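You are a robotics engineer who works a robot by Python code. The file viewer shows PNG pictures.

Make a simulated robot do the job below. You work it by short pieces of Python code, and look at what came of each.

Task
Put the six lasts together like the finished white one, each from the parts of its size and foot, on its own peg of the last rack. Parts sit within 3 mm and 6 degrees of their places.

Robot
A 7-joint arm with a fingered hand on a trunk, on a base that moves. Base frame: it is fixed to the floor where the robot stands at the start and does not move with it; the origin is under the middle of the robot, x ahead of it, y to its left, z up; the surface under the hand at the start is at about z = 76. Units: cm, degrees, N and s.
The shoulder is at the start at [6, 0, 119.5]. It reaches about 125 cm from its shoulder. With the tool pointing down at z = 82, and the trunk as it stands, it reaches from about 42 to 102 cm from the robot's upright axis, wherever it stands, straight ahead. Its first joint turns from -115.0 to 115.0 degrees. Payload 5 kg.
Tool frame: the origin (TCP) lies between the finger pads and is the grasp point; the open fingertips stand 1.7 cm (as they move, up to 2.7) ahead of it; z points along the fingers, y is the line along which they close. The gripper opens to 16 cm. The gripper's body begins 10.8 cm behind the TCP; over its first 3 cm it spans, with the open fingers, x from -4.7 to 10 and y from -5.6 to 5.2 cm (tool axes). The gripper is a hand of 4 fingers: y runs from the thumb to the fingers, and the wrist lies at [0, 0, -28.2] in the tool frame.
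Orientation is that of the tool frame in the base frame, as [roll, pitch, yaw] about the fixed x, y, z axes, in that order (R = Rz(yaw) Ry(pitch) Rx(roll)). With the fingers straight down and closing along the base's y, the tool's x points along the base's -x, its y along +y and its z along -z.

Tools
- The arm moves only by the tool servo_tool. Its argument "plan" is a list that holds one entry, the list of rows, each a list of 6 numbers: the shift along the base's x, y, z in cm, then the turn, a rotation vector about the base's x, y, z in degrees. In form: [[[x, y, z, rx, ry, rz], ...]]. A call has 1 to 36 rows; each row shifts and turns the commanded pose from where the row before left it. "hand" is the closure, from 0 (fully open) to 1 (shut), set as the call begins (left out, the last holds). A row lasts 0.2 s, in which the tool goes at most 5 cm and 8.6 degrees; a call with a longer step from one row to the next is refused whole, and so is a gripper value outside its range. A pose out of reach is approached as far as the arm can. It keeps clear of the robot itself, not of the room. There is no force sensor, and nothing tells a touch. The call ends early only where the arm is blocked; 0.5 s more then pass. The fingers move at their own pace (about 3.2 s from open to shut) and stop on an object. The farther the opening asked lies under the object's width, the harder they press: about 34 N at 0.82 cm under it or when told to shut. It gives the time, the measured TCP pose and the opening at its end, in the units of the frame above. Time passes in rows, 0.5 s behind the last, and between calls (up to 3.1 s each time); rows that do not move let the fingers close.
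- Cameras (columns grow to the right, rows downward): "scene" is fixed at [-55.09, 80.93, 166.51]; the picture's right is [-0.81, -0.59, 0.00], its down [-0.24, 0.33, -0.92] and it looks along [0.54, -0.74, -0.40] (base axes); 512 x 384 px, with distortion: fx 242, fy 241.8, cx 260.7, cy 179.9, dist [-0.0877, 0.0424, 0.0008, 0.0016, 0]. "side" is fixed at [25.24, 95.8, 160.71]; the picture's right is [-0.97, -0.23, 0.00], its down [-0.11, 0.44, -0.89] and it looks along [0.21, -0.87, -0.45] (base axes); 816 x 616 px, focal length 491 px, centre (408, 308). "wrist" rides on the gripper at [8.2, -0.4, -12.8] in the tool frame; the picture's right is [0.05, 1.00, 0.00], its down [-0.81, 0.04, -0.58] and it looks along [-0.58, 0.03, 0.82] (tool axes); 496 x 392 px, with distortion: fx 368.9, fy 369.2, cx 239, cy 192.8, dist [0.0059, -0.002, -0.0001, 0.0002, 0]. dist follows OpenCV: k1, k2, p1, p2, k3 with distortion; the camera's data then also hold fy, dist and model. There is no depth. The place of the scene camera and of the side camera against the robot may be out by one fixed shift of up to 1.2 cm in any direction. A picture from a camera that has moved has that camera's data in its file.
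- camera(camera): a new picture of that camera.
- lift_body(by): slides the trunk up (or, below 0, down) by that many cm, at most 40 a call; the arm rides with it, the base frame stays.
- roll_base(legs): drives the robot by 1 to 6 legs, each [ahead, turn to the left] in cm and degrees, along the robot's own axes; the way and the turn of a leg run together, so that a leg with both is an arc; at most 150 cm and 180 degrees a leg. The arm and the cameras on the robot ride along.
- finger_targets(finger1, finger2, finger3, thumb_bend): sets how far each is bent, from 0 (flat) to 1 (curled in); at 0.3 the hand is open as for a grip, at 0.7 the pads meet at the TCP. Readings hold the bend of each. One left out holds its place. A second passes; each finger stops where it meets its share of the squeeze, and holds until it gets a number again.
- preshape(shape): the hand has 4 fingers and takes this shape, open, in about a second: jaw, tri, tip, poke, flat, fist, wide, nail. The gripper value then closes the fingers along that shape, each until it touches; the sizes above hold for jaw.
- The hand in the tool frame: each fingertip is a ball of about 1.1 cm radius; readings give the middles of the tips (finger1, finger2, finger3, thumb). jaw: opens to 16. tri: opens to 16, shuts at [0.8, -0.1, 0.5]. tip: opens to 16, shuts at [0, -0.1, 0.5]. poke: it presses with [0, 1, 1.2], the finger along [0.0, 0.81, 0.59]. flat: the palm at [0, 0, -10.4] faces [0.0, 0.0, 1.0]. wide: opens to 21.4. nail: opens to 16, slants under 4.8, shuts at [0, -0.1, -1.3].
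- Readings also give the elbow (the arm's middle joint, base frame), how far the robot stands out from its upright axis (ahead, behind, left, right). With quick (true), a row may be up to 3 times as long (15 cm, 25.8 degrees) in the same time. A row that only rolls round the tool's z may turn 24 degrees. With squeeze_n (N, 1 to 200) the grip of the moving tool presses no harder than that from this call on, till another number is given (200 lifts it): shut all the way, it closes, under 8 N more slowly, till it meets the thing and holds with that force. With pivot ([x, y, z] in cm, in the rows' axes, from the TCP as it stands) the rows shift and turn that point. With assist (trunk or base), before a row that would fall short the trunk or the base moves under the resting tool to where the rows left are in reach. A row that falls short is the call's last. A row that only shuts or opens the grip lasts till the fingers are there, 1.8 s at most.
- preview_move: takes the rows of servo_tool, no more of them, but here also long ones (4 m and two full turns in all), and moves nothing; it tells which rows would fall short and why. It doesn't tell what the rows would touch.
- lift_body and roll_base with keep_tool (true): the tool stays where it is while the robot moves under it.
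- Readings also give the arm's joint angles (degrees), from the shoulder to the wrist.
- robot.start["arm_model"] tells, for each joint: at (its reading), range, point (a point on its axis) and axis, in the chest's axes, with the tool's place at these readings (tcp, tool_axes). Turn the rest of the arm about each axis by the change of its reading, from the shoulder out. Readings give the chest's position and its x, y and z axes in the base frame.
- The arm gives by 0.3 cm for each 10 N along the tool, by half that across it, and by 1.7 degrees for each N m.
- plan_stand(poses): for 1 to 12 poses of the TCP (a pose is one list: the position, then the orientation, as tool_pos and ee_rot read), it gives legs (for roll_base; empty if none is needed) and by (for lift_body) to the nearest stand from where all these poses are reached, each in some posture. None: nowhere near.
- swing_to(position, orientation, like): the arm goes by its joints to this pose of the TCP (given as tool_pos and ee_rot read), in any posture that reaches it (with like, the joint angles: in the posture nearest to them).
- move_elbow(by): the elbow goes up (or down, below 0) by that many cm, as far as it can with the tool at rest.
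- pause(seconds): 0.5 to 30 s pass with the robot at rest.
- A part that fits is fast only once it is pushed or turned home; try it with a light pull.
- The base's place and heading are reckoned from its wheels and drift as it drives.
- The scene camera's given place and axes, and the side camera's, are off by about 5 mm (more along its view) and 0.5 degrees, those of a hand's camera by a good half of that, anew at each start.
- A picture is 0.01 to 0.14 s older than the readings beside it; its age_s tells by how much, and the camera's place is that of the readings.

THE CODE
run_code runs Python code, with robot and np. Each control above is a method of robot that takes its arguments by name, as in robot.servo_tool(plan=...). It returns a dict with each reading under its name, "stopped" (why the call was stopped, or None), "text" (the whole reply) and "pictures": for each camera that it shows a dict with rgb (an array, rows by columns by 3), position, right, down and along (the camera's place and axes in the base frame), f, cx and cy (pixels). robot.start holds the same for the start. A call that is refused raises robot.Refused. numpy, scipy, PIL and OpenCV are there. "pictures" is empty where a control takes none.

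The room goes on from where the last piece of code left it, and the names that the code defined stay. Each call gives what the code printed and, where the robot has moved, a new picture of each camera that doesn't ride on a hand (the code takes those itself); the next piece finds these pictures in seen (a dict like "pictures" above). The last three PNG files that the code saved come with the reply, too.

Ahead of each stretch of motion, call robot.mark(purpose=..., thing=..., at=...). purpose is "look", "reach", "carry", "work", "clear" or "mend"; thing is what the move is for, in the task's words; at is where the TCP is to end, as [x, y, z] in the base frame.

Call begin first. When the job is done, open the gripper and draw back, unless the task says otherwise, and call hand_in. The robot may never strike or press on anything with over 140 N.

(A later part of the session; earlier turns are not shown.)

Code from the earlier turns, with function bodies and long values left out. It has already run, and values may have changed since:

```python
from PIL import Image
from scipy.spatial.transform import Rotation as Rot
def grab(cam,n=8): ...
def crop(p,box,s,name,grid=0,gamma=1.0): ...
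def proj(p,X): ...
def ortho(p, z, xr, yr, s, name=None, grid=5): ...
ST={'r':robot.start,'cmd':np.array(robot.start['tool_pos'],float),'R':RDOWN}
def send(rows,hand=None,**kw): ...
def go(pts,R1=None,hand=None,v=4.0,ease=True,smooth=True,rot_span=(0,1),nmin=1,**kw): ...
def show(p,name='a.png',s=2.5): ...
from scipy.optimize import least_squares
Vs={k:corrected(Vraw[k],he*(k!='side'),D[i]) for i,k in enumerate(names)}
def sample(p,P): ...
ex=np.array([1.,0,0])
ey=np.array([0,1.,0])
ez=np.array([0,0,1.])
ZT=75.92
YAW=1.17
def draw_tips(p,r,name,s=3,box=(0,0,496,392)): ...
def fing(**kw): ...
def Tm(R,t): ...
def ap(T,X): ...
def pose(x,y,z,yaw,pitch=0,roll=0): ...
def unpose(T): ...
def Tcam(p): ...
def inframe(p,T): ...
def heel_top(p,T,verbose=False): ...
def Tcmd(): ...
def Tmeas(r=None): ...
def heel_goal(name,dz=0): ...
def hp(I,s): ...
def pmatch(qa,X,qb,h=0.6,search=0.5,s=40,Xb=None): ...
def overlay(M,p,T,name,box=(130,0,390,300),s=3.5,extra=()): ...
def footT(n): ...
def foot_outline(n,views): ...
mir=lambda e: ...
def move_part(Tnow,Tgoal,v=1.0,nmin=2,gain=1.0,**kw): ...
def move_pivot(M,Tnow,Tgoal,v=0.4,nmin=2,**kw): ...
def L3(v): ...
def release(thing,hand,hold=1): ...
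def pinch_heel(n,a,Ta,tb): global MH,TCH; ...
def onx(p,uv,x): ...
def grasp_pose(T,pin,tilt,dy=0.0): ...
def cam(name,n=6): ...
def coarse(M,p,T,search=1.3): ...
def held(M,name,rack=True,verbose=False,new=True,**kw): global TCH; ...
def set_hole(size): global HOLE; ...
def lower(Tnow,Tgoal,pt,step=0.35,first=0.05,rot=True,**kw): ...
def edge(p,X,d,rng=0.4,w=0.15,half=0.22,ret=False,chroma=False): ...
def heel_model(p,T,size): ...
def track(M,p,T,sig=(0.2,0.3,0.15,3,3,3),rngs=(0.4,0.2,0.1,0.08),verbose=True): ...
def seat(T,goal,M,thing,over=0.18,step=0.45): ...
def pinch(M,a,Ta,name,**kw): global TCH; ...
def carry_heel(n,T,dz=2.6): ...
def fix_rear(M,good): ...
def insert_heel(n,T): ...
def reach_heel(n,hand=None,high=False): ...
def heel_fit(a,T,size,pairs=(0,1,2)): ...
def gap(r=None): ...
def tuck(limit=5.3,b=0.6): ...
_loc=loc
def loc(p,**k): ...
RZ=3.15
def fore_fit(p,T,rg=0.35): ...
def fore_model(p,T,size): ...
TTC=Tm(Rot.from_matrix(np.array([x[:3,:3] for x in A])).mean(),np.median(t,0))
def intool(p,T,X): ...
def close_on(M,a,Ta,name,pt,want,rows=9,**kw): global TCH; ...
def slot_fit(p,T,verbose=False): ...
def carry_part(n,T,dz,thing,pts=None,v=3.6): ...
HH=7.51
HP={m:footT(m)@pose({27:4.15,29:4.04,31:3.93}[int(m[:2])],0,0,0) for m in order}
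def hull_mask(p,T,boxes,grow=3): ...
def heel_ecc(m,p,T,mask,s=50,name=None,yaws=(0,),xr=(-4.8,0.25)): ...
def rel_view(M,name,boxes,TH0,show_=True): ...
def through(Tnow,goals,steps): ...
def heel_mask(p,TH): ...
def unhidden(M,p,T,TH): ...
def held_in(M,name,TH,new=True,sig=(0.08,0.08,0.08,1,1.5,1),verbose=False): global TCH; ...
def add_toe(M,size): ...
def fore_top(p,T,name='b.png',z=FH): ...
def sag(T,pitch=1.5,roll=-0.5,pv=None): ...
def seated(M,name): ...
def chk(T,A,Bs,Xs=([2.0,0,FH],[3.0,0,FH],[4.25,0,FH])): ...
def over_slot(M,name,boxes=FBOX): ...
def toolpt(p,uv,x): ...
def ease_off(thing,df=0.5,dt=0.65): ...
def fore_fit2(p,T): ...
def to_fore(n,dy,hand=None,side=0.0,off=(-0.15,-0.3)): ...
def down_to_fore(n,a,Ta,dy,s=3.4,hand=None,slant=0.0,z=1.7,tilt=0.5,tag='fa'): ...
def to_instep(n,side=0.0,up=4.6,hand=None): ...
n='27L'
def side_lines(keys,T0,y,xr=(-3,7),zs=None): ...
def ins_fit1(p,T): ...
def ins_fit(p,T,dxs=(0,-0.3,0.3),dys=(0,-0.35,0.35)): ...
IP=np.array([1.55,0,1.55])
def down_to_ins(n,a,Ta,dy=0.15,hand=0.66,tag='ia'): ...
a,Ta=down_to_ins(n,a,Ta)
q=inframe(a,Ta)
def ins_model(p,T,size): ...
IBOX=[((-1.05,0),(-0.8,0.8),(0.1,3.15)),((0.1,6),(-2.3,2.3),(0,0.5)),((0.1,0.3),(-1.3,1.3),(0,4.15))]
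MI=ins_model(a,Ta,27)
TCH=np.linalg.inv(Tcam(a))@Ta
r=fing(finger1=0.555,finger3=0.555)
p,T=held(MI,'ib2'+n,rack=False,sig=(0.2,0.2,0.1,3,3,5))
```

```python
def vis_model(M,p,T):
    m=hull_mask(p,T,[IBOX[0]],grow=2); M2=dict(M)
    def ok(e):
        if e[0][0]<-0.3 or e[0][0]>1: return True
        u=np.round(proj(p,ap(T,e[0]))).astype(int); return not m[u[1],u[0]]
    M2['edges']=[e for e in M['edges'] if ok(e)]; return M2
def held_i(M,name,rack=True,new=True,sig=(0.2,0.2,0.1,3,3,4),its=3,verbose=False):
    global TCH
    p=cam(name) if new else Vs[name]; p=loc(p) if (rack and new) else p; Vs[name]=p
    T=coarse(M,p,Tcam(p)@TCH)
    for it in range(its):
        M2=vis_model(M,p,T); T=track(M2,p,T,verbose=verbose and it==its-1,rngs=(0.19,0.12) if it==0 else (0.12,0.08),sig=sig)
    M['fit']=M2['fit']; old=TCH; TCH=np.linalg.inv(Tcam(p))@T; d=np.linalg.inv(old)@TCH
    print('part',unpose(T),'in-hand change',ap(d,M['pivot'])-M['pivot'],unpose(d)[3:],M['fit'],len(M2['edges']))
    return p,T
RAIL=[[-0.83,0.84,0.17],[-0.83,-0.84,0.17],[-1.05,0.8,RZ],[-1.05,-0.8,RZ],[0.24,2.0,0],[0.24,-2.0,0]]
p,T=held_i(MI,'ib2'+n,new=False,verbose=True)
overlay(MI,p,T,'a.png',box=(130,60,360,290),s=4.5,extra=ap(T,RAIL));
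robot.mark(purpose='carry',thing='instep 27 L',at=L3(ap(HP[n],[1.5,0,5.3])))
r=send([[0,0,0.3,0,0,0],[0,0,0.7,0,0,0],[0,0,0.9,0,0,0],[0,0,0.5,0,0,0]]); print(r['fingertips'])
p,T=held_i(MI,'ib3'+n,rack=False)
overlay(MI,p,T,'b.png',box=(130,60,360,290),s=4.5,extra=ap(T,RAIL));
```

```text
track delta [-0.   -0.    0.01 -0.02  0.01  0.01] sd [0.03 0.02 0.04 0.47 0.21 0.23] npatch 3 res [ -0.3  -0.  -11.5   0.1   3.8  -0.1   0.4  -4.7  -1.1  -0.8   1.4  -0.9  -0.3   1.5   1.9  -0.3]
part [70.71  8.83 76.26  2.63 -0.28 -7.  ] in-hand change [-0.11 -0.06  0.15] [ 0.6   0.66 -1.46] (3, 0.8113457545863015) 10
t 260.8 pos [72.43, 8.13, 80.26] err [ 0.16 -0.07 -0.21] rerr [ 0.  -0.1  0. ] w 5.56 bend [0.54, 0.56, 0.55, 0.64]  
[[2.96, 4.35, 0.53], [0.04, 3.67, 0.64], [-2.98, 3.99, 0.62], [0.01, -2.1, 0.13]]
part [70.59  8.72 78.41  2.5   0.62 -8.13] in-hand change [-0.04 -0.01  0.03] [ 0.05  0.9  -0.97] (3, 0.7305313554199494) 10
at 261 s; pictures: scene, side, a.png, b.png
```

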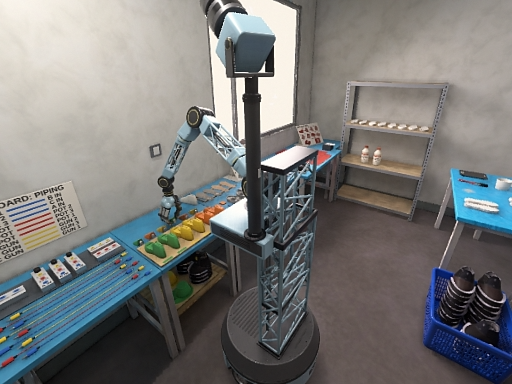

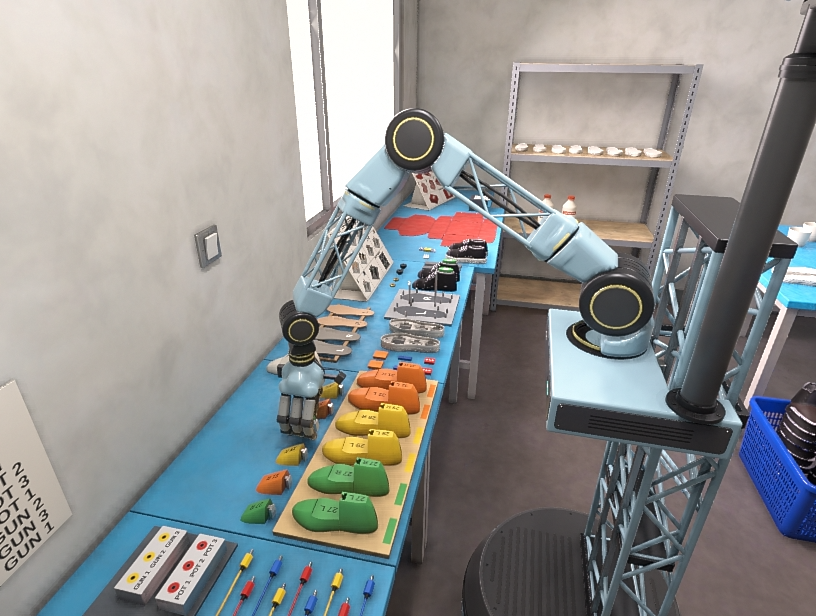

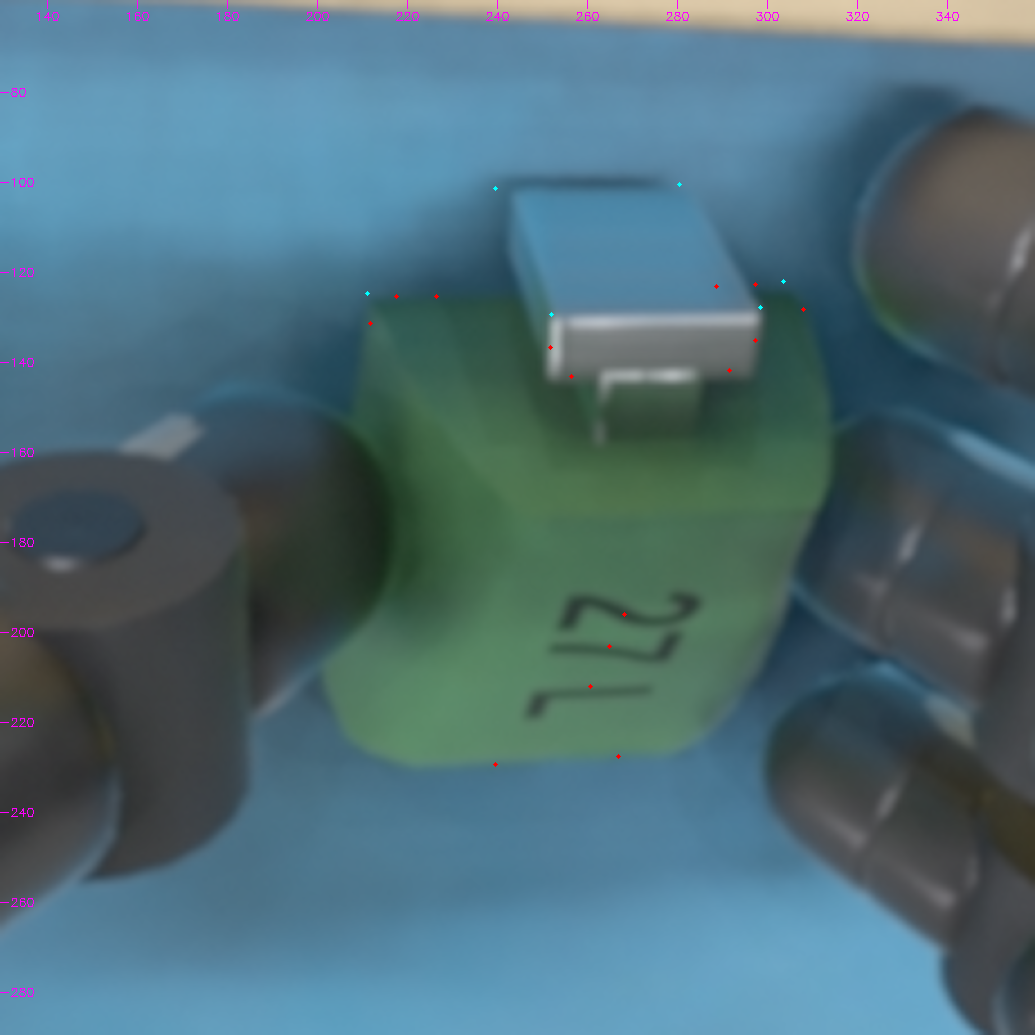

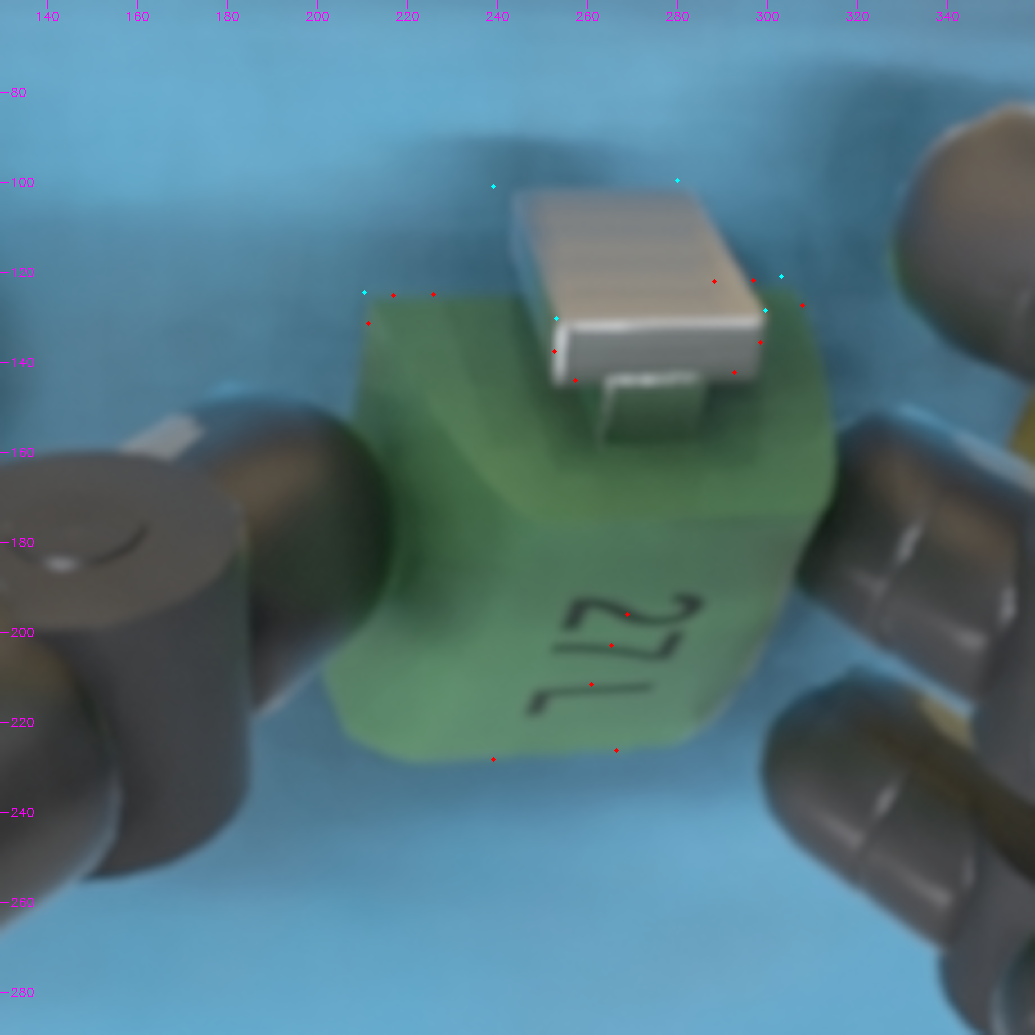

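```python
def track_i(M,p,T,sig=(0.2,0.3,0.15,3,3,3),rngs=(0.19,0.12,0.08),verbose=False):
    T00=T.copy(); pv=M['pivot']; x=np.zeros(6)
    mk=lambda x: T00@Tm(np.eye(3),pv+x[:3])@Tm(Rot.from_rotvec(x[3:],degrees=True),np.zeros(3))@Tm(np.eye(3),-pv)
    for it,rg in enumerate(rngs):
        T=mk(x); q=inframe(p,T); O=[];Q=[]
        for X,h in M['patches']:
            F=pose(*X,0,33.0,0); m=pmatch(inframe(M['ref'],F),np.zeros(3),inframe(q,F),h,0.4 if it==0 else 0.25)
            if m and m[1]>0.75: Q.append((X,m[0]))
        for X,d,w,half,ch in vis_model(M,p,T)['edges']:
            e=edge(q,X,d,rg,w,half,chroma=ch); u=proj(q,e); tg=proj(q,e+0.05*(ez if (abs(d[1])>0.9 and X[2]<2.9) else np.cross(d,ez)))-u; nn=np.array([-tg[1],tg[0]]); nn/=np.linalg.norm(nn)
            O.append((X,u,nn/(0.45 if (ch or X[2]<2.9) else 0.3)))
        def f(x):
            T=mk(x); r=[(proj(p,ap(T,X))-u)/0.3 for X,u in Q]
            r.append(((proj(p,ap(T,np.array([o[0] for o in O])))-np.array([o[1] for o in O]))*np.array([o[2] for o in O])).sum(1))
            return np.r_[np.concatenate(r),x/np.array(sig)]
        s=least_squares(f,x,loss='cauchy',f_scale=2.0); x=s.x
    M['fit']=(len(Q),round(float(np.median(np.abs(s.fun[:-6]))),2))
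    if verbose: print('sd',np.sqrt(np.diag(np.linalg.inv(s.jac.T@s.jac))),'res',np.round(s.fun[:-6],1))
    return mk(x)
def ins_model(p,T,size):
    q=inframe(p,T); E=[]; k=(size-27)/2; L=5.75+0.3*k; hw=1.98+0.16*k
    def add(X,d,rg=0.12,w=0.12,half=0.13,ch=False): E.append((edge(q,X,d,rg,w,half,chroma=ch),np.array(d,float),w,half,ch))
    for s_ in (-1,1):
        add([-0.78,s_*0.8,RZ],s_*ey,0.06,0.12,0.1); add([-0.52,s_*0.62,RZ],ex,0.06,0.08,0.1)
        add([0.2,s_*1.35,0.17],-ex,0.15,0.12,0.15,True); add([0.2,s_*(hw-0.2),0.17],-ex,0.15,0.1,0.15,True)
        add([0.2,s_*hw,0.7],s_*ey,0.2,0.03,0.13,True)
        add([L,s_*0.8,0.5],ex,0.3,0.25,0.15,True)
        add([-0.97,s_*0.82,2.2],s_*ey,0.08,0.03,0.1)
    zs=lambda x:4.21-(3.71/L)*x
    return dict(ref=q,edges=E,patches=[(np.array([x,0,zs(x)]),0.75) for x in (0.38*L,0.62*L)],pivot=IP.copy(),coarse=(np.array([0.47*L,0,zs(0.47*L)]),0.9))
def held_i(M,name,rack=True,new=True,sig=(0.2,0.2,0.12,3,3,4),its=3,verbose=False):
    global TCH
    p=cam(name) if new else Vs[name]; p=loc(p) if (rack and new) else p; Vs[name]=p
    T=coarse(M,p,Tcam(p)@TCH)
    for it in range(its): T=track_i(M,p,T,verbose=verbose and it==its-1,rngs=(0.19,0.12) if it==0 else (0.12,0.08),sig=sig)
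    old=TCH; TCH=np.linalg.inv(Tcam(p))@T; d=np.linalg.inv(old)@TCH
    print('part',unpose(T),'in-hand change',ap(d,M['pivot'])-M['pivot'],unpose(d)[3:],M['fit'])
    return p,T
MI=ins_model(a,Ta,27)
p,T=held_i(MI,'ib3'+n,new=False,verbose=True)
overlay(MI,p,T,'b.png',box=(170,70,340,250),s=6,extra=ap(T,RAIL)); overlay(MI,a,Ta,'a.png',box=(150,70,320,250),s=6,extra=ap(Ta,RAIL));
```

```text
sd [0.03 0.02 0.04 0.47 0.19 0.21] res [-2.  -0.6  0.4 -0.3  0.4 -0.5  0.1 -0.3 -6.5 -0.3  1.5 -0.7  0.2 -0.8 -0.  -1.1  0.4]
part [70.68  8.84 78.27  2.24  0.27 -6.37] in-hand change [ 0.09  0.07 -0.11] [-0.31 -0.31  1.76] (2, 0.43)
at 261 s; pictures: b.png, a.png
```

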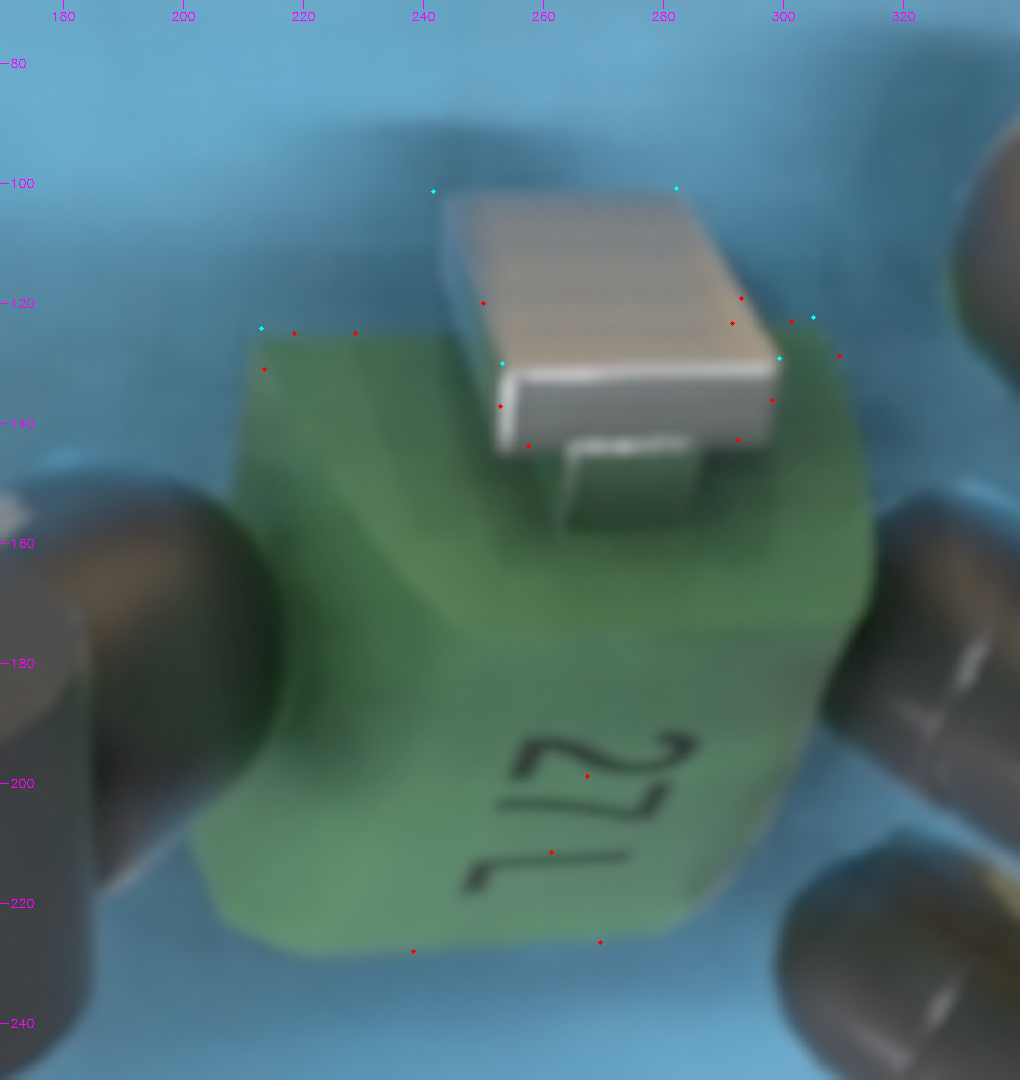

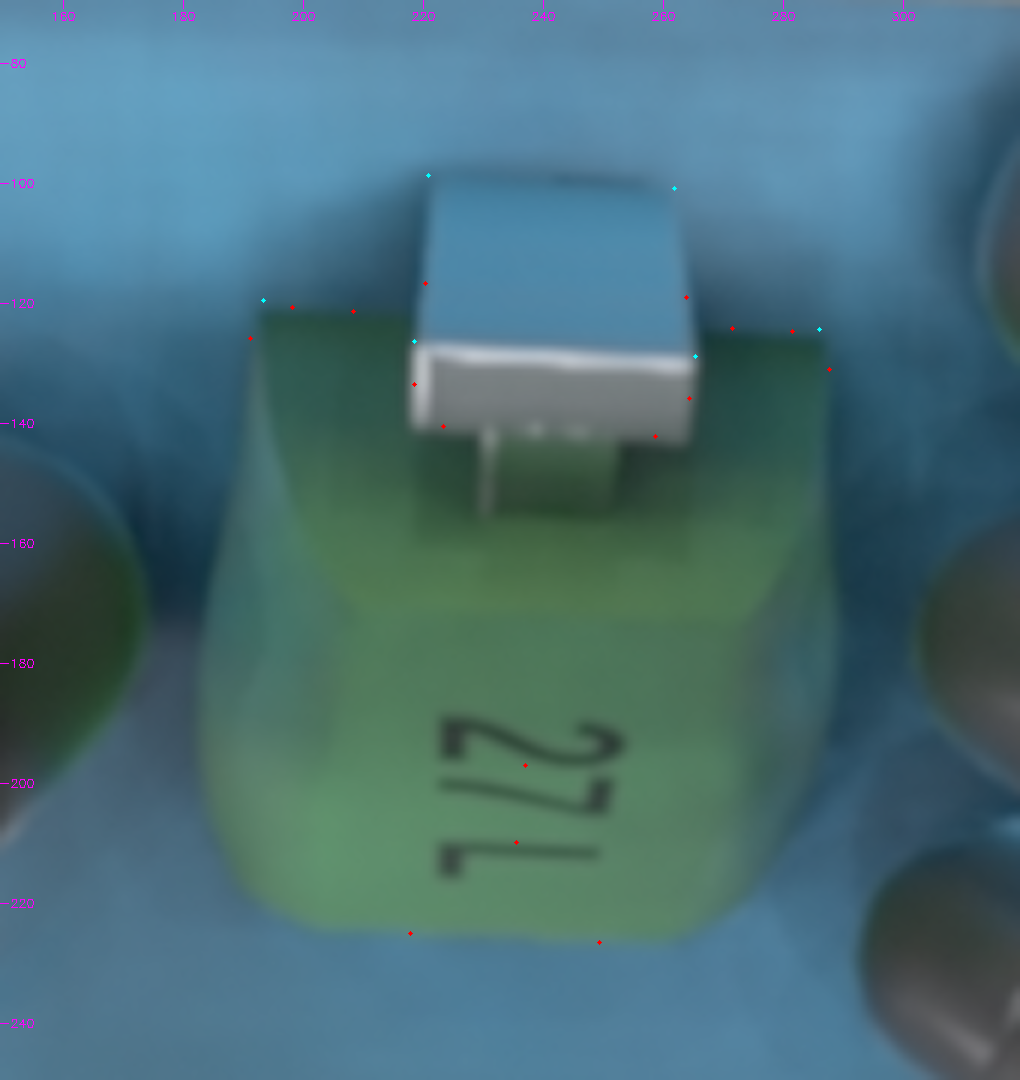

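```python
def over_slot_i(M,name,TH0=None,yaws=(-5,0,5)):
    p,T=held_i(M,name,sig=(0.15,0.15,0.1,2,2.5,2.5))
    TH=heel_ecc(n,p,HP[n] if TH0 is None else TH0,hull_mask(p,T,IBOX),yaws=yaws); e=unpose(np.linalg.inv(TH)@T); print('rel',e)
    overlay(M,p,T,'b.png',box=(160,20,350,250),s=5,extra=np.vstack([ap(TH,[[-1.12,.84,HH],[-1.12,-.84,HH],[-.47,.84,HH],[-.47,-.84,HH],[0,1.1,HH],[0,-1.1,HH]])])); return p,T,TH,e
def carry_ins(n,T,dz=HH+0.5,v=3.2):
    G=HP[n]@pose(0.08,0,dz,0)@np.linalg.inv(T)@Tcmd(); c=ST['cmd'].copy(); g=G[:3,3]
    robot.mark(purpose='carry',thing='instep '+n[:2]+' '+n[2],at=L3(g-[0,0,dz-3.35]))
    u=(g-c)*[1,1,0]; u/=np.linalg.norm(u)
    r=go([np.array([c[0],c[1],max(c[2]+1.5,83.8)]),np.r_[(c+4*u)[:2],g[2]-0.5],g+[4.0,0,1.2]-u*1.0,g+[0.3,0,0.7],g],Rot.from_matrix(G[:3,:3]),v=v,rot_span=(0.15,0.8)); print(r['fingertips'])
carry_ins(n,T)
p,T,TH,e=over_slot_i(MI,'ic'+n)
```

```text
t 264.0 pos [56.41, 31.31, 87.34] err [ 0.03  0.05 -0.16] rerr [0.03 0.25 0.25] w 5.56 bend [0.54, 0.56, 0.55, 0.64]  
[[2.96, 4.35, 0.53], [0.04, 3.67, 0.64], [-2.98, 3.99, 0.62], [0.01, -2.1, 0.13]]
loc 6 [ 0.03  0.1   0.03  0.06 -0.05  0.01] rms px 0.08
part [54.66 32.22 85.69  2.27  0.96  0.95] in-hand change [-0.07  0.02  0.1 ] [0.81 0.67 0.88] (2, 0.61)
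heel 27L vs nominal [-0.06  0.29  3.32] ncc 0.96 area 6.7
rel [-0.03 -0.23  8.31 -2.22  0.96  0.95]
at 264 s; pictures: scene, side, b.png
```

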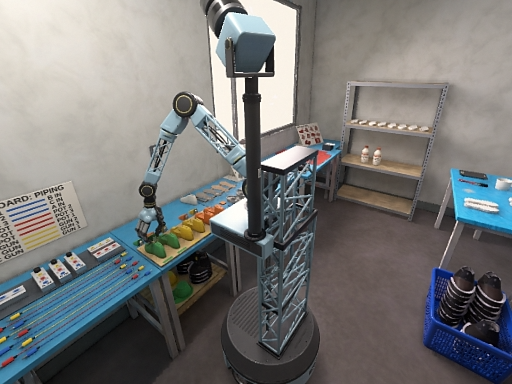

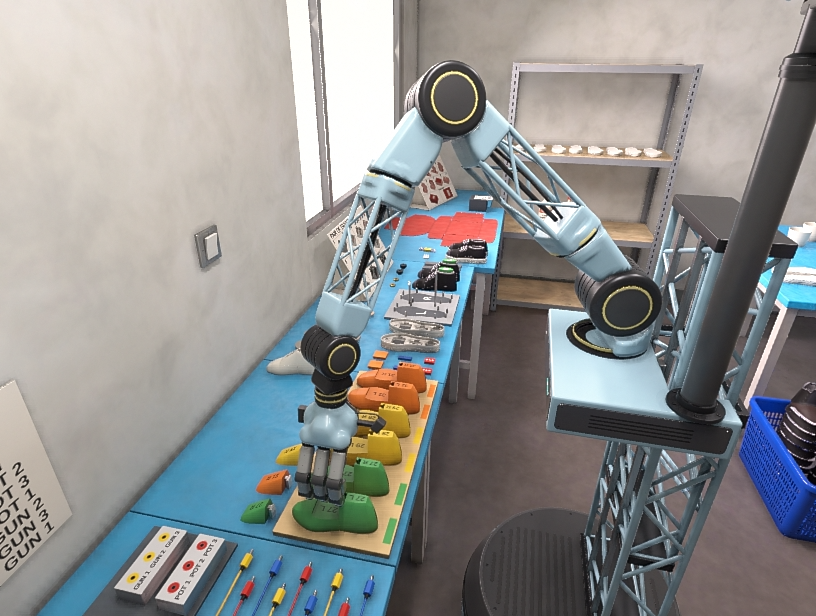

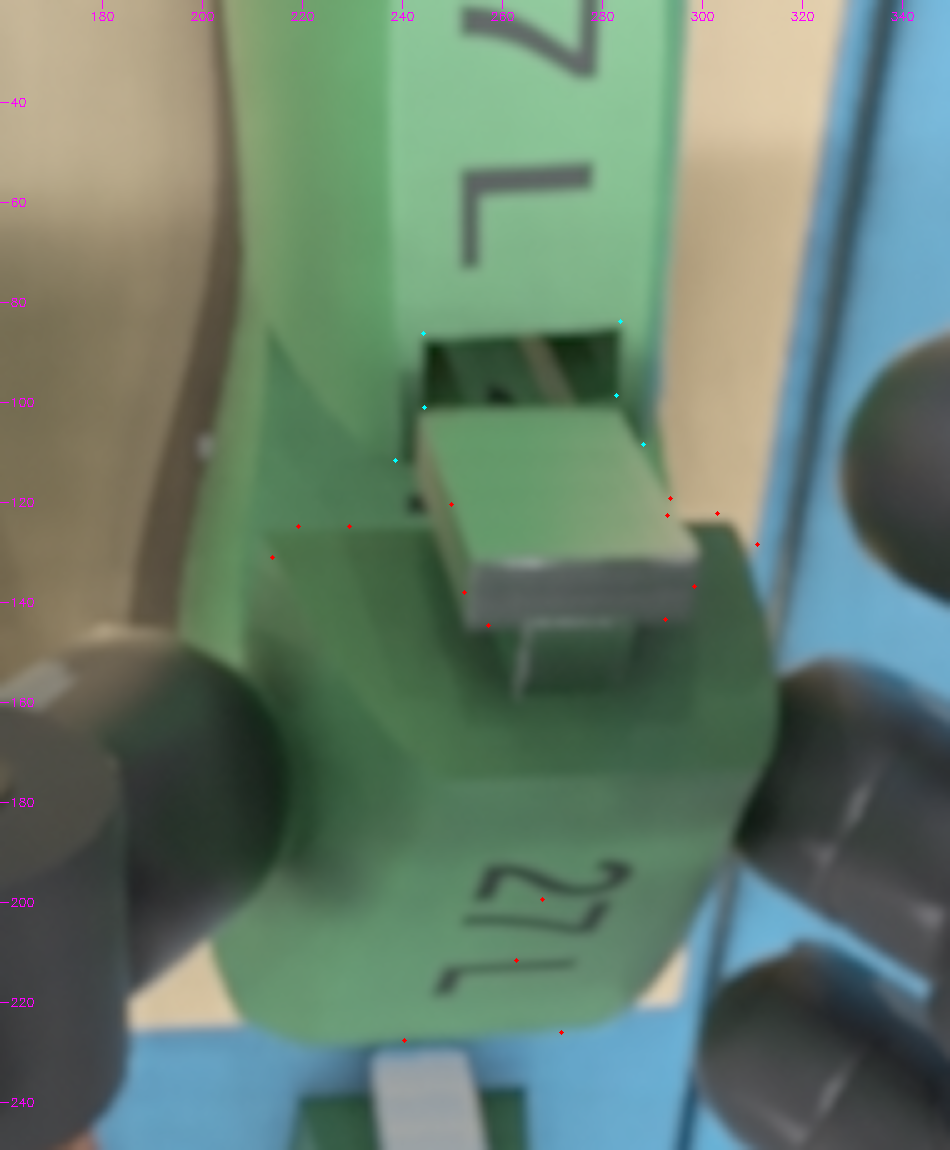

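```python
T=T@Tm(np.eye(3),IP+[0.03,-0.01,-0.05])@pose(0,0,0,-0.4,-0.3,-0.45)@Tm(np.eye(3),-IP); TCH=np.linalg.inv(Tcam(p))@T
def over_slot_i(M,name,TH0=None,yaws=(-5,0,5),sig=(0.05,0.08,0.03,0.7,1.0,0.7)):
    p,T=held_i(M,name,sig=sig,its=1)
    TH=heel_ecc(n,p,HP[n] if TH0 is None else TH0,hull_mask(p,T,IBOX),yaws=yaws); e=unpose(np.linalg.inv(TH)@T); print('rel',e,'rail foot',ap(np.linalg.inv(TH)@T,[-0.78,0,0.2]))
    u=proj(p,ap(T,[0,0,2])); x0=int(u[0]-85)
    overlay(M,p,T,'b.png',box=(x0,45,x0+170,245),s=5.5,extra=np.vstack([ap(TH,[[-1.12,.84,HH],[-1.12,-.84,HH],[-.47,.84,HH],[-.47,-.84,HH],[0,1.1,HH],[0,-1.1,HH]])])); return p,T,TH,e
robot.mark(purpose='work',thing='instep 27 L',at=L3(ST['cmd']-[0,0,4.9]))
move_part(T,TH@pose(0.05,-0.02,HH+0.15,0),v=0.5)
p,T,TH,e=over_slot_i(MI,'id'+n,TH,(0,))
```

```text
t 265.0 pos [56.63, 31.59, 86.9] err [ 0.21  0.01 -0.04] rerr [ 0.2   0.04 -0.08] w 5.56 bend [0.54, 0.56, 0.55, 0.64]  
loc 6 [-0.03 -0.17  0.17 -0.1   0.01  0.04] rms px 2.56
part [54.86 32.   85.1   4.14  0.06 -1.52] in-hand change [-0.   -0.03  0.01] [-0.02  0.2  -1.3 ] (2, 0.62)
heel 27L vs nominal [-0.08 -0.11  3.37] ncc 0.95 area 6.5
rel [ 0.2  -0.07  7.72 -0.4   0.06 -1.52] rail foot [-0.58 -0.06  7.92]
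at 265 s; pictures: scene, side, b.png
```

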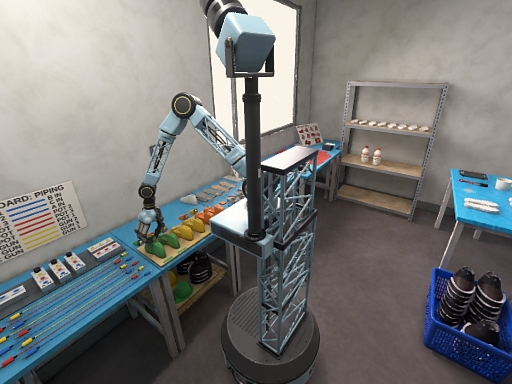

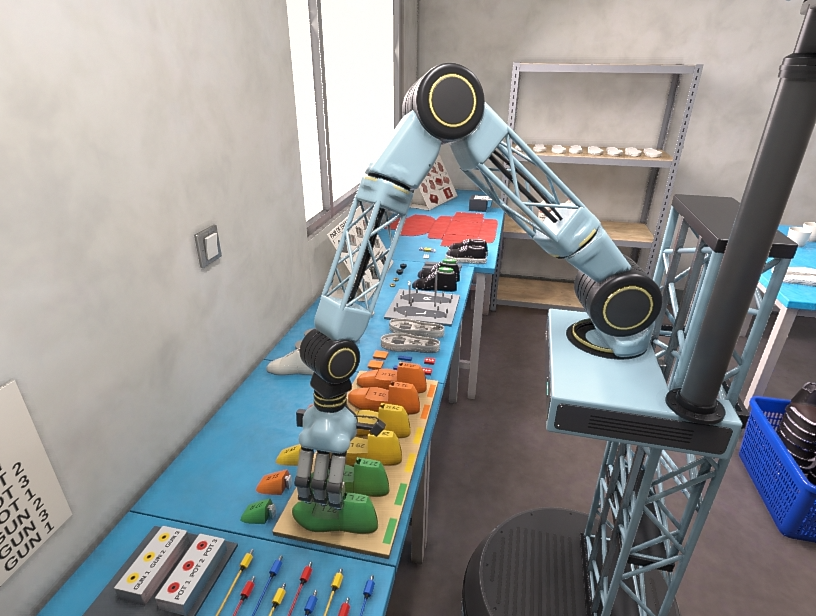

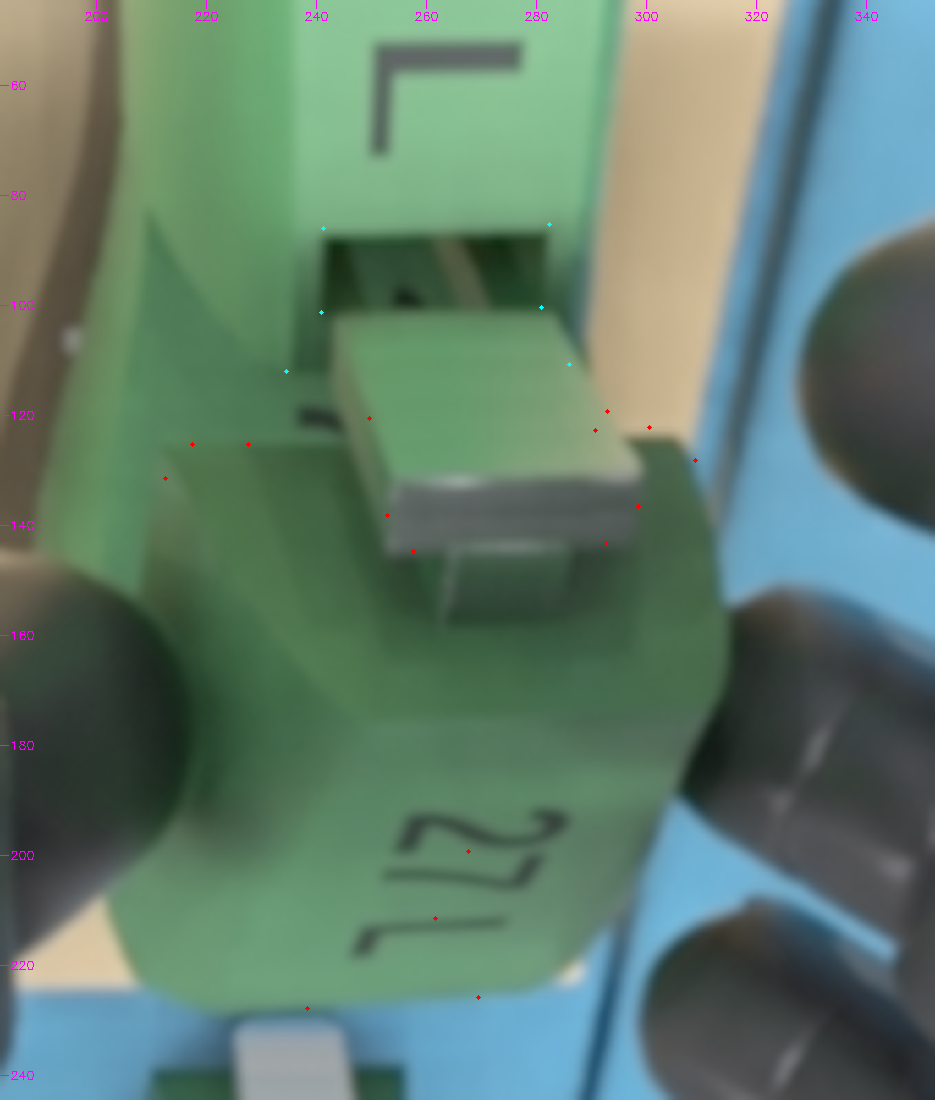

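```python
RPI=np.array([-0.78,0,0.2])
R_=TH[:3,:3]; d=R_@np.array([-0.18,0.0,0])
r=send([[d[0],d[1],-0.03,0,0,0]]+[[0,0,-0.28,0,0,0]]*4)
def loc(p,**k):
    import io,contextlib
    b=io.StringIO()
    with contextlib.redirect_stdout(b): q=_loc(p,**k)
    t=b.getvalue().strip(); print(t)
    if 'rms px' in t and float(t.split()[-1])>0.5: print('loc rejected'); return p
    if np.linalg.norm(q['position']-p['position'])>0.3 or np.degrees(np.linalg.norm(q['along']-p['along']))>0.3: print('loc rejected'); return p
    return q
p,T,TH,e=over_slot_i(MI,'ie'+n,TH,(0,),sig=(0.1,0.1,0.08,1.5,3,1.5))
```

```text
t 266.2 pos [56.4, 31.6, 85.79] err [0.16 0.03 0.  ] rerr [ 0.1   0.13 -0.08] w 5.56 bend [0.54, 0.56, 0.55, 0.64]  
loc 9 [ 0.01  0.05  0.02  0.05 -0.01 -0.02] rms px 0.12
part [54.76 32.33 83.92  4.13  0.62 -0.89] in-hand change [-0.03 -0.    0.05] [0.09 0.51 0.26] (2, 0.79)
heel 27L vs nominal [0.13 0.27 3.26] ncc 0.98 area 6.3
rel [-0.1  -0.1   6.54 -0.3   0.62 -0.89] rail foot [-0.88 -0.09  6.74]
at 266 s; pictures: scene, side, b.png
```

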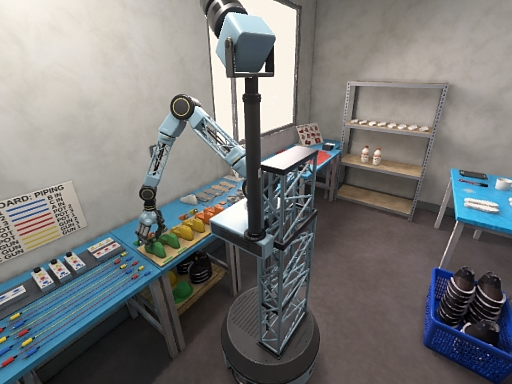

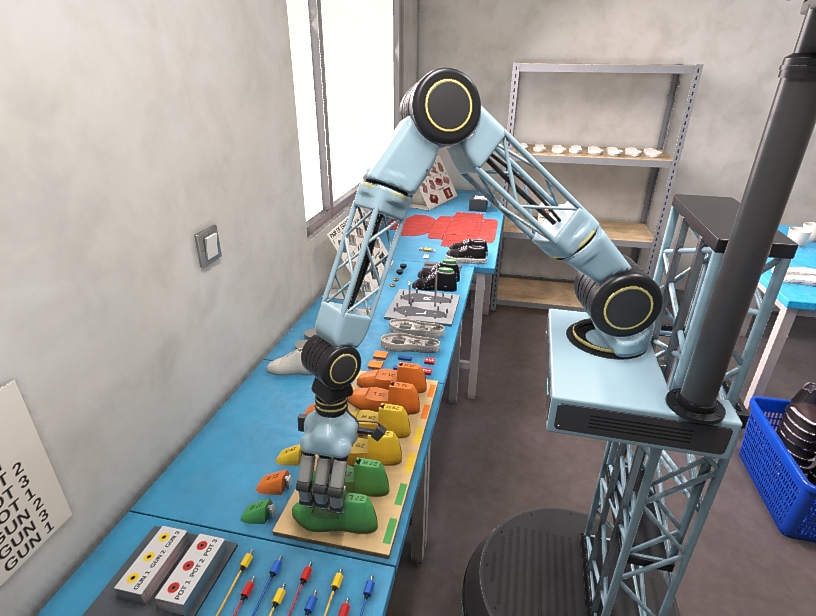

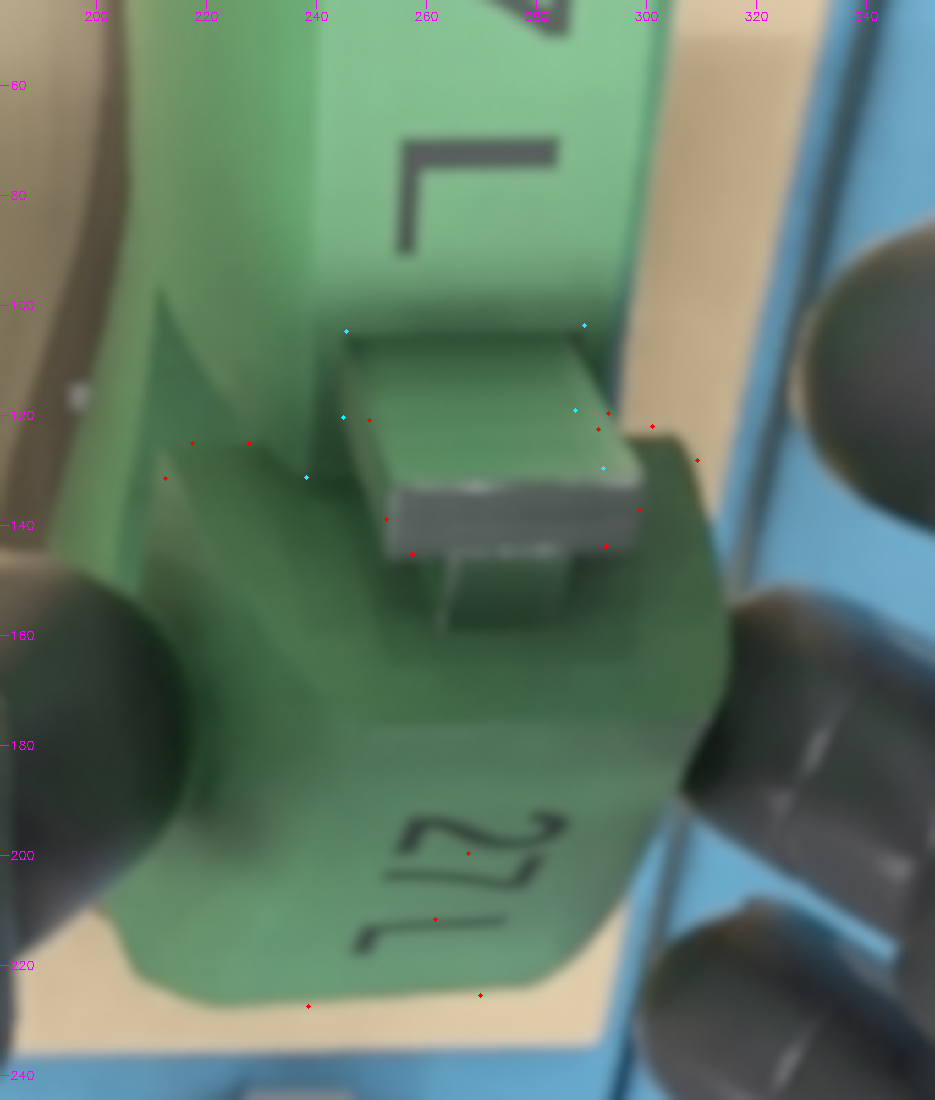

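```python
def squared(TH,n):
    k=4.15+0.0; yw=unpose(np.linalg.inv(HP[n])@TH)[3]
    return TH@pose(-k,0,0,-yw)@pose(k,0,0,0),yw
def slide_home(T,TH,e,over=0.22):
    THg,yw=squared(TH,n); x=0.5*e[0]; y=e[1]-0.015*yw
    return through(T,[TH@pose(x,e[1],5.3,0),THg@pose(x,y,3.7,0),THg@pose(x,y,3.33-over,0)],[3,4,2])
slide_home(T,TH,e)
def seated_i(M,name):
    p,T=held_i(M,name,sig=(0.1,0.1,0.1,1.5,3,1.5),its=1)
    TH=heel_ecc(n,p,HP[n],hull_mask(p,T,[((0,6),(-2.3,2.3),(0,0.5)),((0,0.3),(-1.3,1.3),(0,4.15))]),yaws=(-3,0,3),xr=(-4.8,-1.0)); e=unpose(np.linalg.inv(TH)@T); print('rel',e)
    u=proj(p,ap(T,[0,0,2])); x0=int(u[0]-100)
    overlay(M,p,T,'b.png',box=(x0,80,x0+200,290),s=5,extra=ap(TH,[[-1.12,.84,HH],[-1.12,-.84,HH],[0,1.1,HH],[0,-1.1,HH]])); return p,T,TH
p,T,TH=seated_i(MI,'if'+n); print(ST['r']['fingertips'])
s=grab('side',8); crop(s,(270,460,400,550),8,'a.png');
```

```text
t 268.3 pos [56.42, 31.24, 82.78] err [0.18 0.05 0.41] rerr [ 0.39 -0.37  0.42] w 5.45 bend [0.54, 0.56, 0.55, 0.64]  
loc 7 [-0.05  0.03  0.01  0.07  0.04 -0.08] rms px 0.38
part [54.43 32.18 81.46  1.6  -0.73  3.72] in-hand change [-0.26  0.05  0.39] [-0.02 -0.37  3.46] (2, 1.15)
heel 27L vs nominal [0.04 0.04 1.11] ncc 0.97 area 5.5
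rel [-0.34 -0.    4.08 -0.68 -0.73  3.72]
[[2.96, 4.35, 0.53], [-0.02, 3.77, 0.69], [-2.98, 3.99, 0.62], [0.0, -1.97, 0.13]]
at 268 s; pictures: scene, side, b.png, a.png
```

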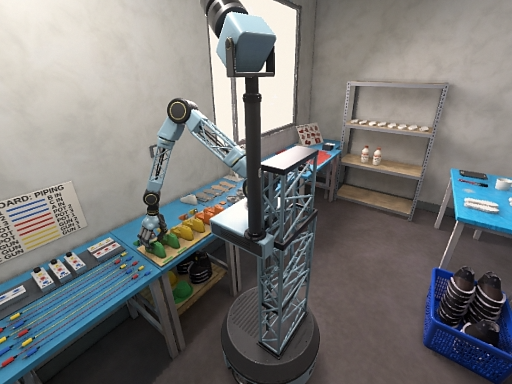

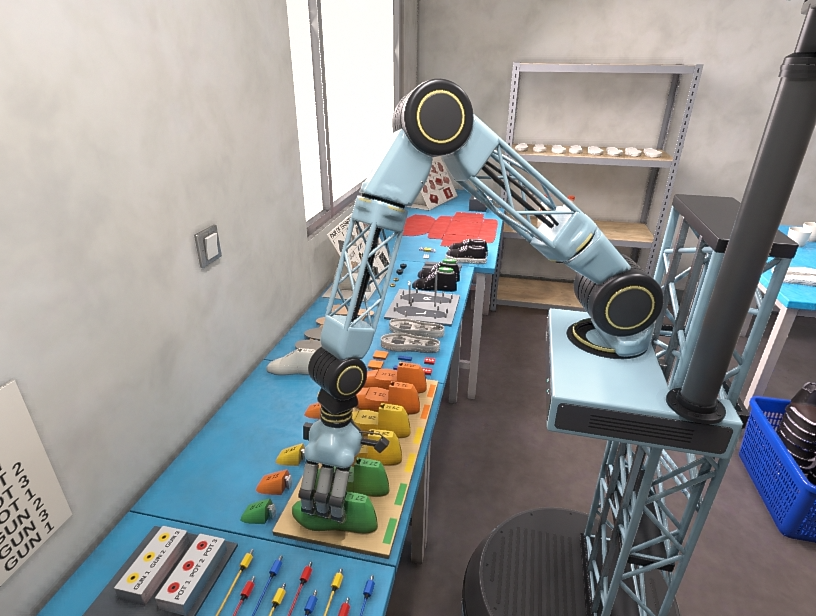

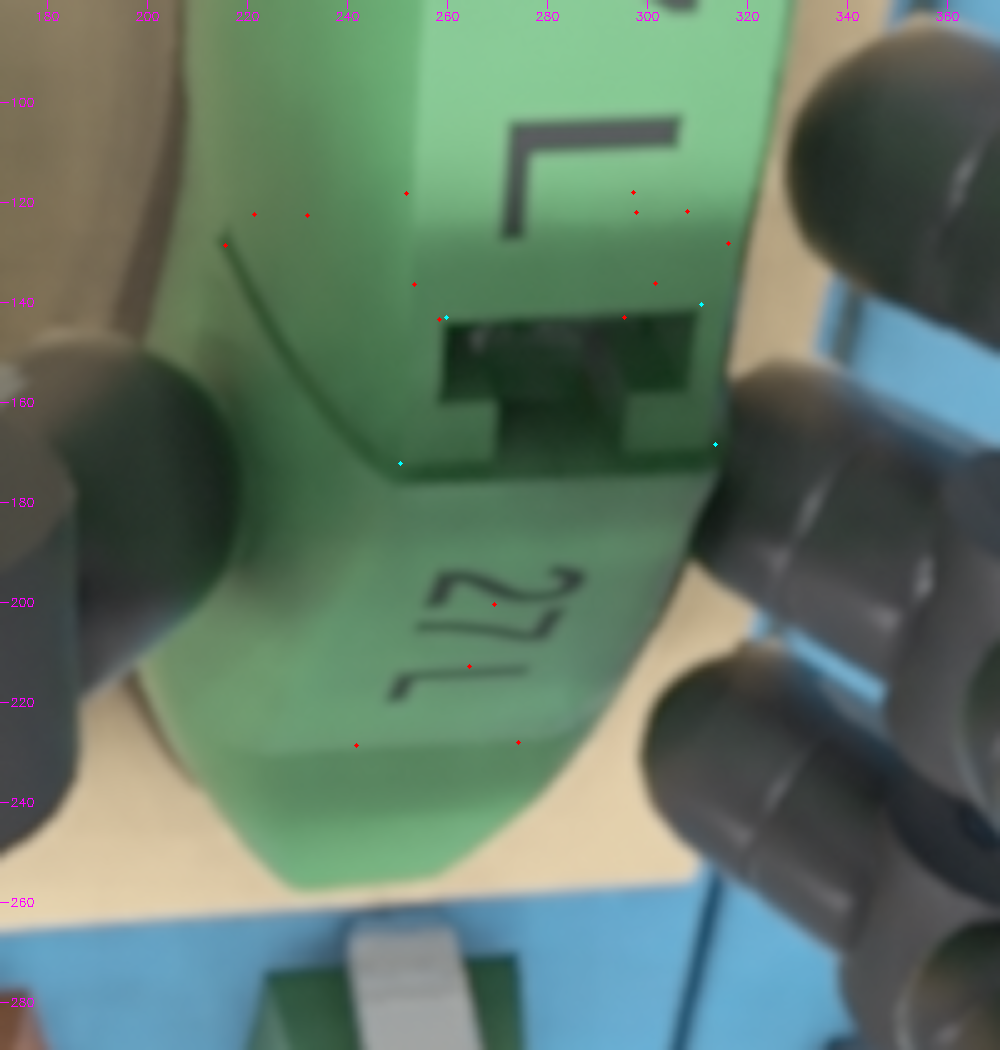

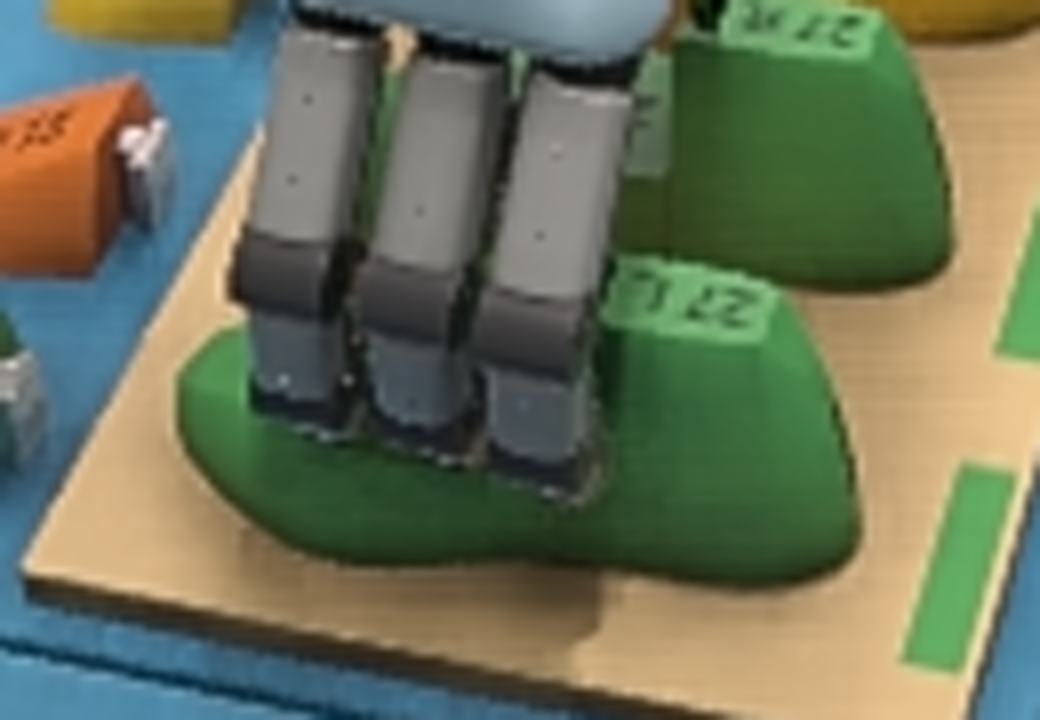

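```python
def let_go(thing,df=0.65,dt=1.05):
    f=ST['r']['fingertips']; robot.mark(purpose='clear',thing=thing,at=L3(ST['cmd']))
    return fing(finger2=0.3+(9.1-(f[1][1]+df))/20,thumb_bend=0.3+(9.3-(-f[3][1]+dt))/20)
def final_view(name):
    p=loc(cam(name)); Vs[name]=p
    TH=heel_ecc(n,p,HP[n],np.zeros((392,496),np.uint8),yaws=(-3,0,3),xr=(-4.8,-1.0))
    u=proj(p,ap(TH,[0,0,5.3])); x0=int(u[0]-100); Ti=TH@pose(-0.02,0,3.42,0)
    M2=dict(MI); M2['edges']=[e for e in MI['edges'] if e[0][0]>1]
    overlay(M2,p,Ti,'b.png',box=(x0,80,x0+200,290),s=5,extra=ap(TH,[[-1.12,.84,HH],[-1.12,-.84,HH],[0,1.1,HH],[0,-1.1,HH]])); return p,TH
r=let_go('instep 27 L')
p,TH=final_view('relI'+n)
```

```text
t 269.5 pos [56.29, 31.3, 82.18] rot [173.1, 2.2, -180.0] w 5.9 bend [0.55, 0.53, 0.56, 0.6] tips [[2.94, 4.06, 0.56], [-0.04, 4.37, 0.72], [-3.1, 3.87, 0.67], [0.01, -2.61, 0.06]] 
loc 7 [ 0.04  0.03  0.04  0.07 -0.06 -0.02] rms px 0.10
heel 27L vs nominal [0.09 0.06 1.12] ncc 0.94 area 7.6
at 269 s; pictures: scene, side, b.png
```

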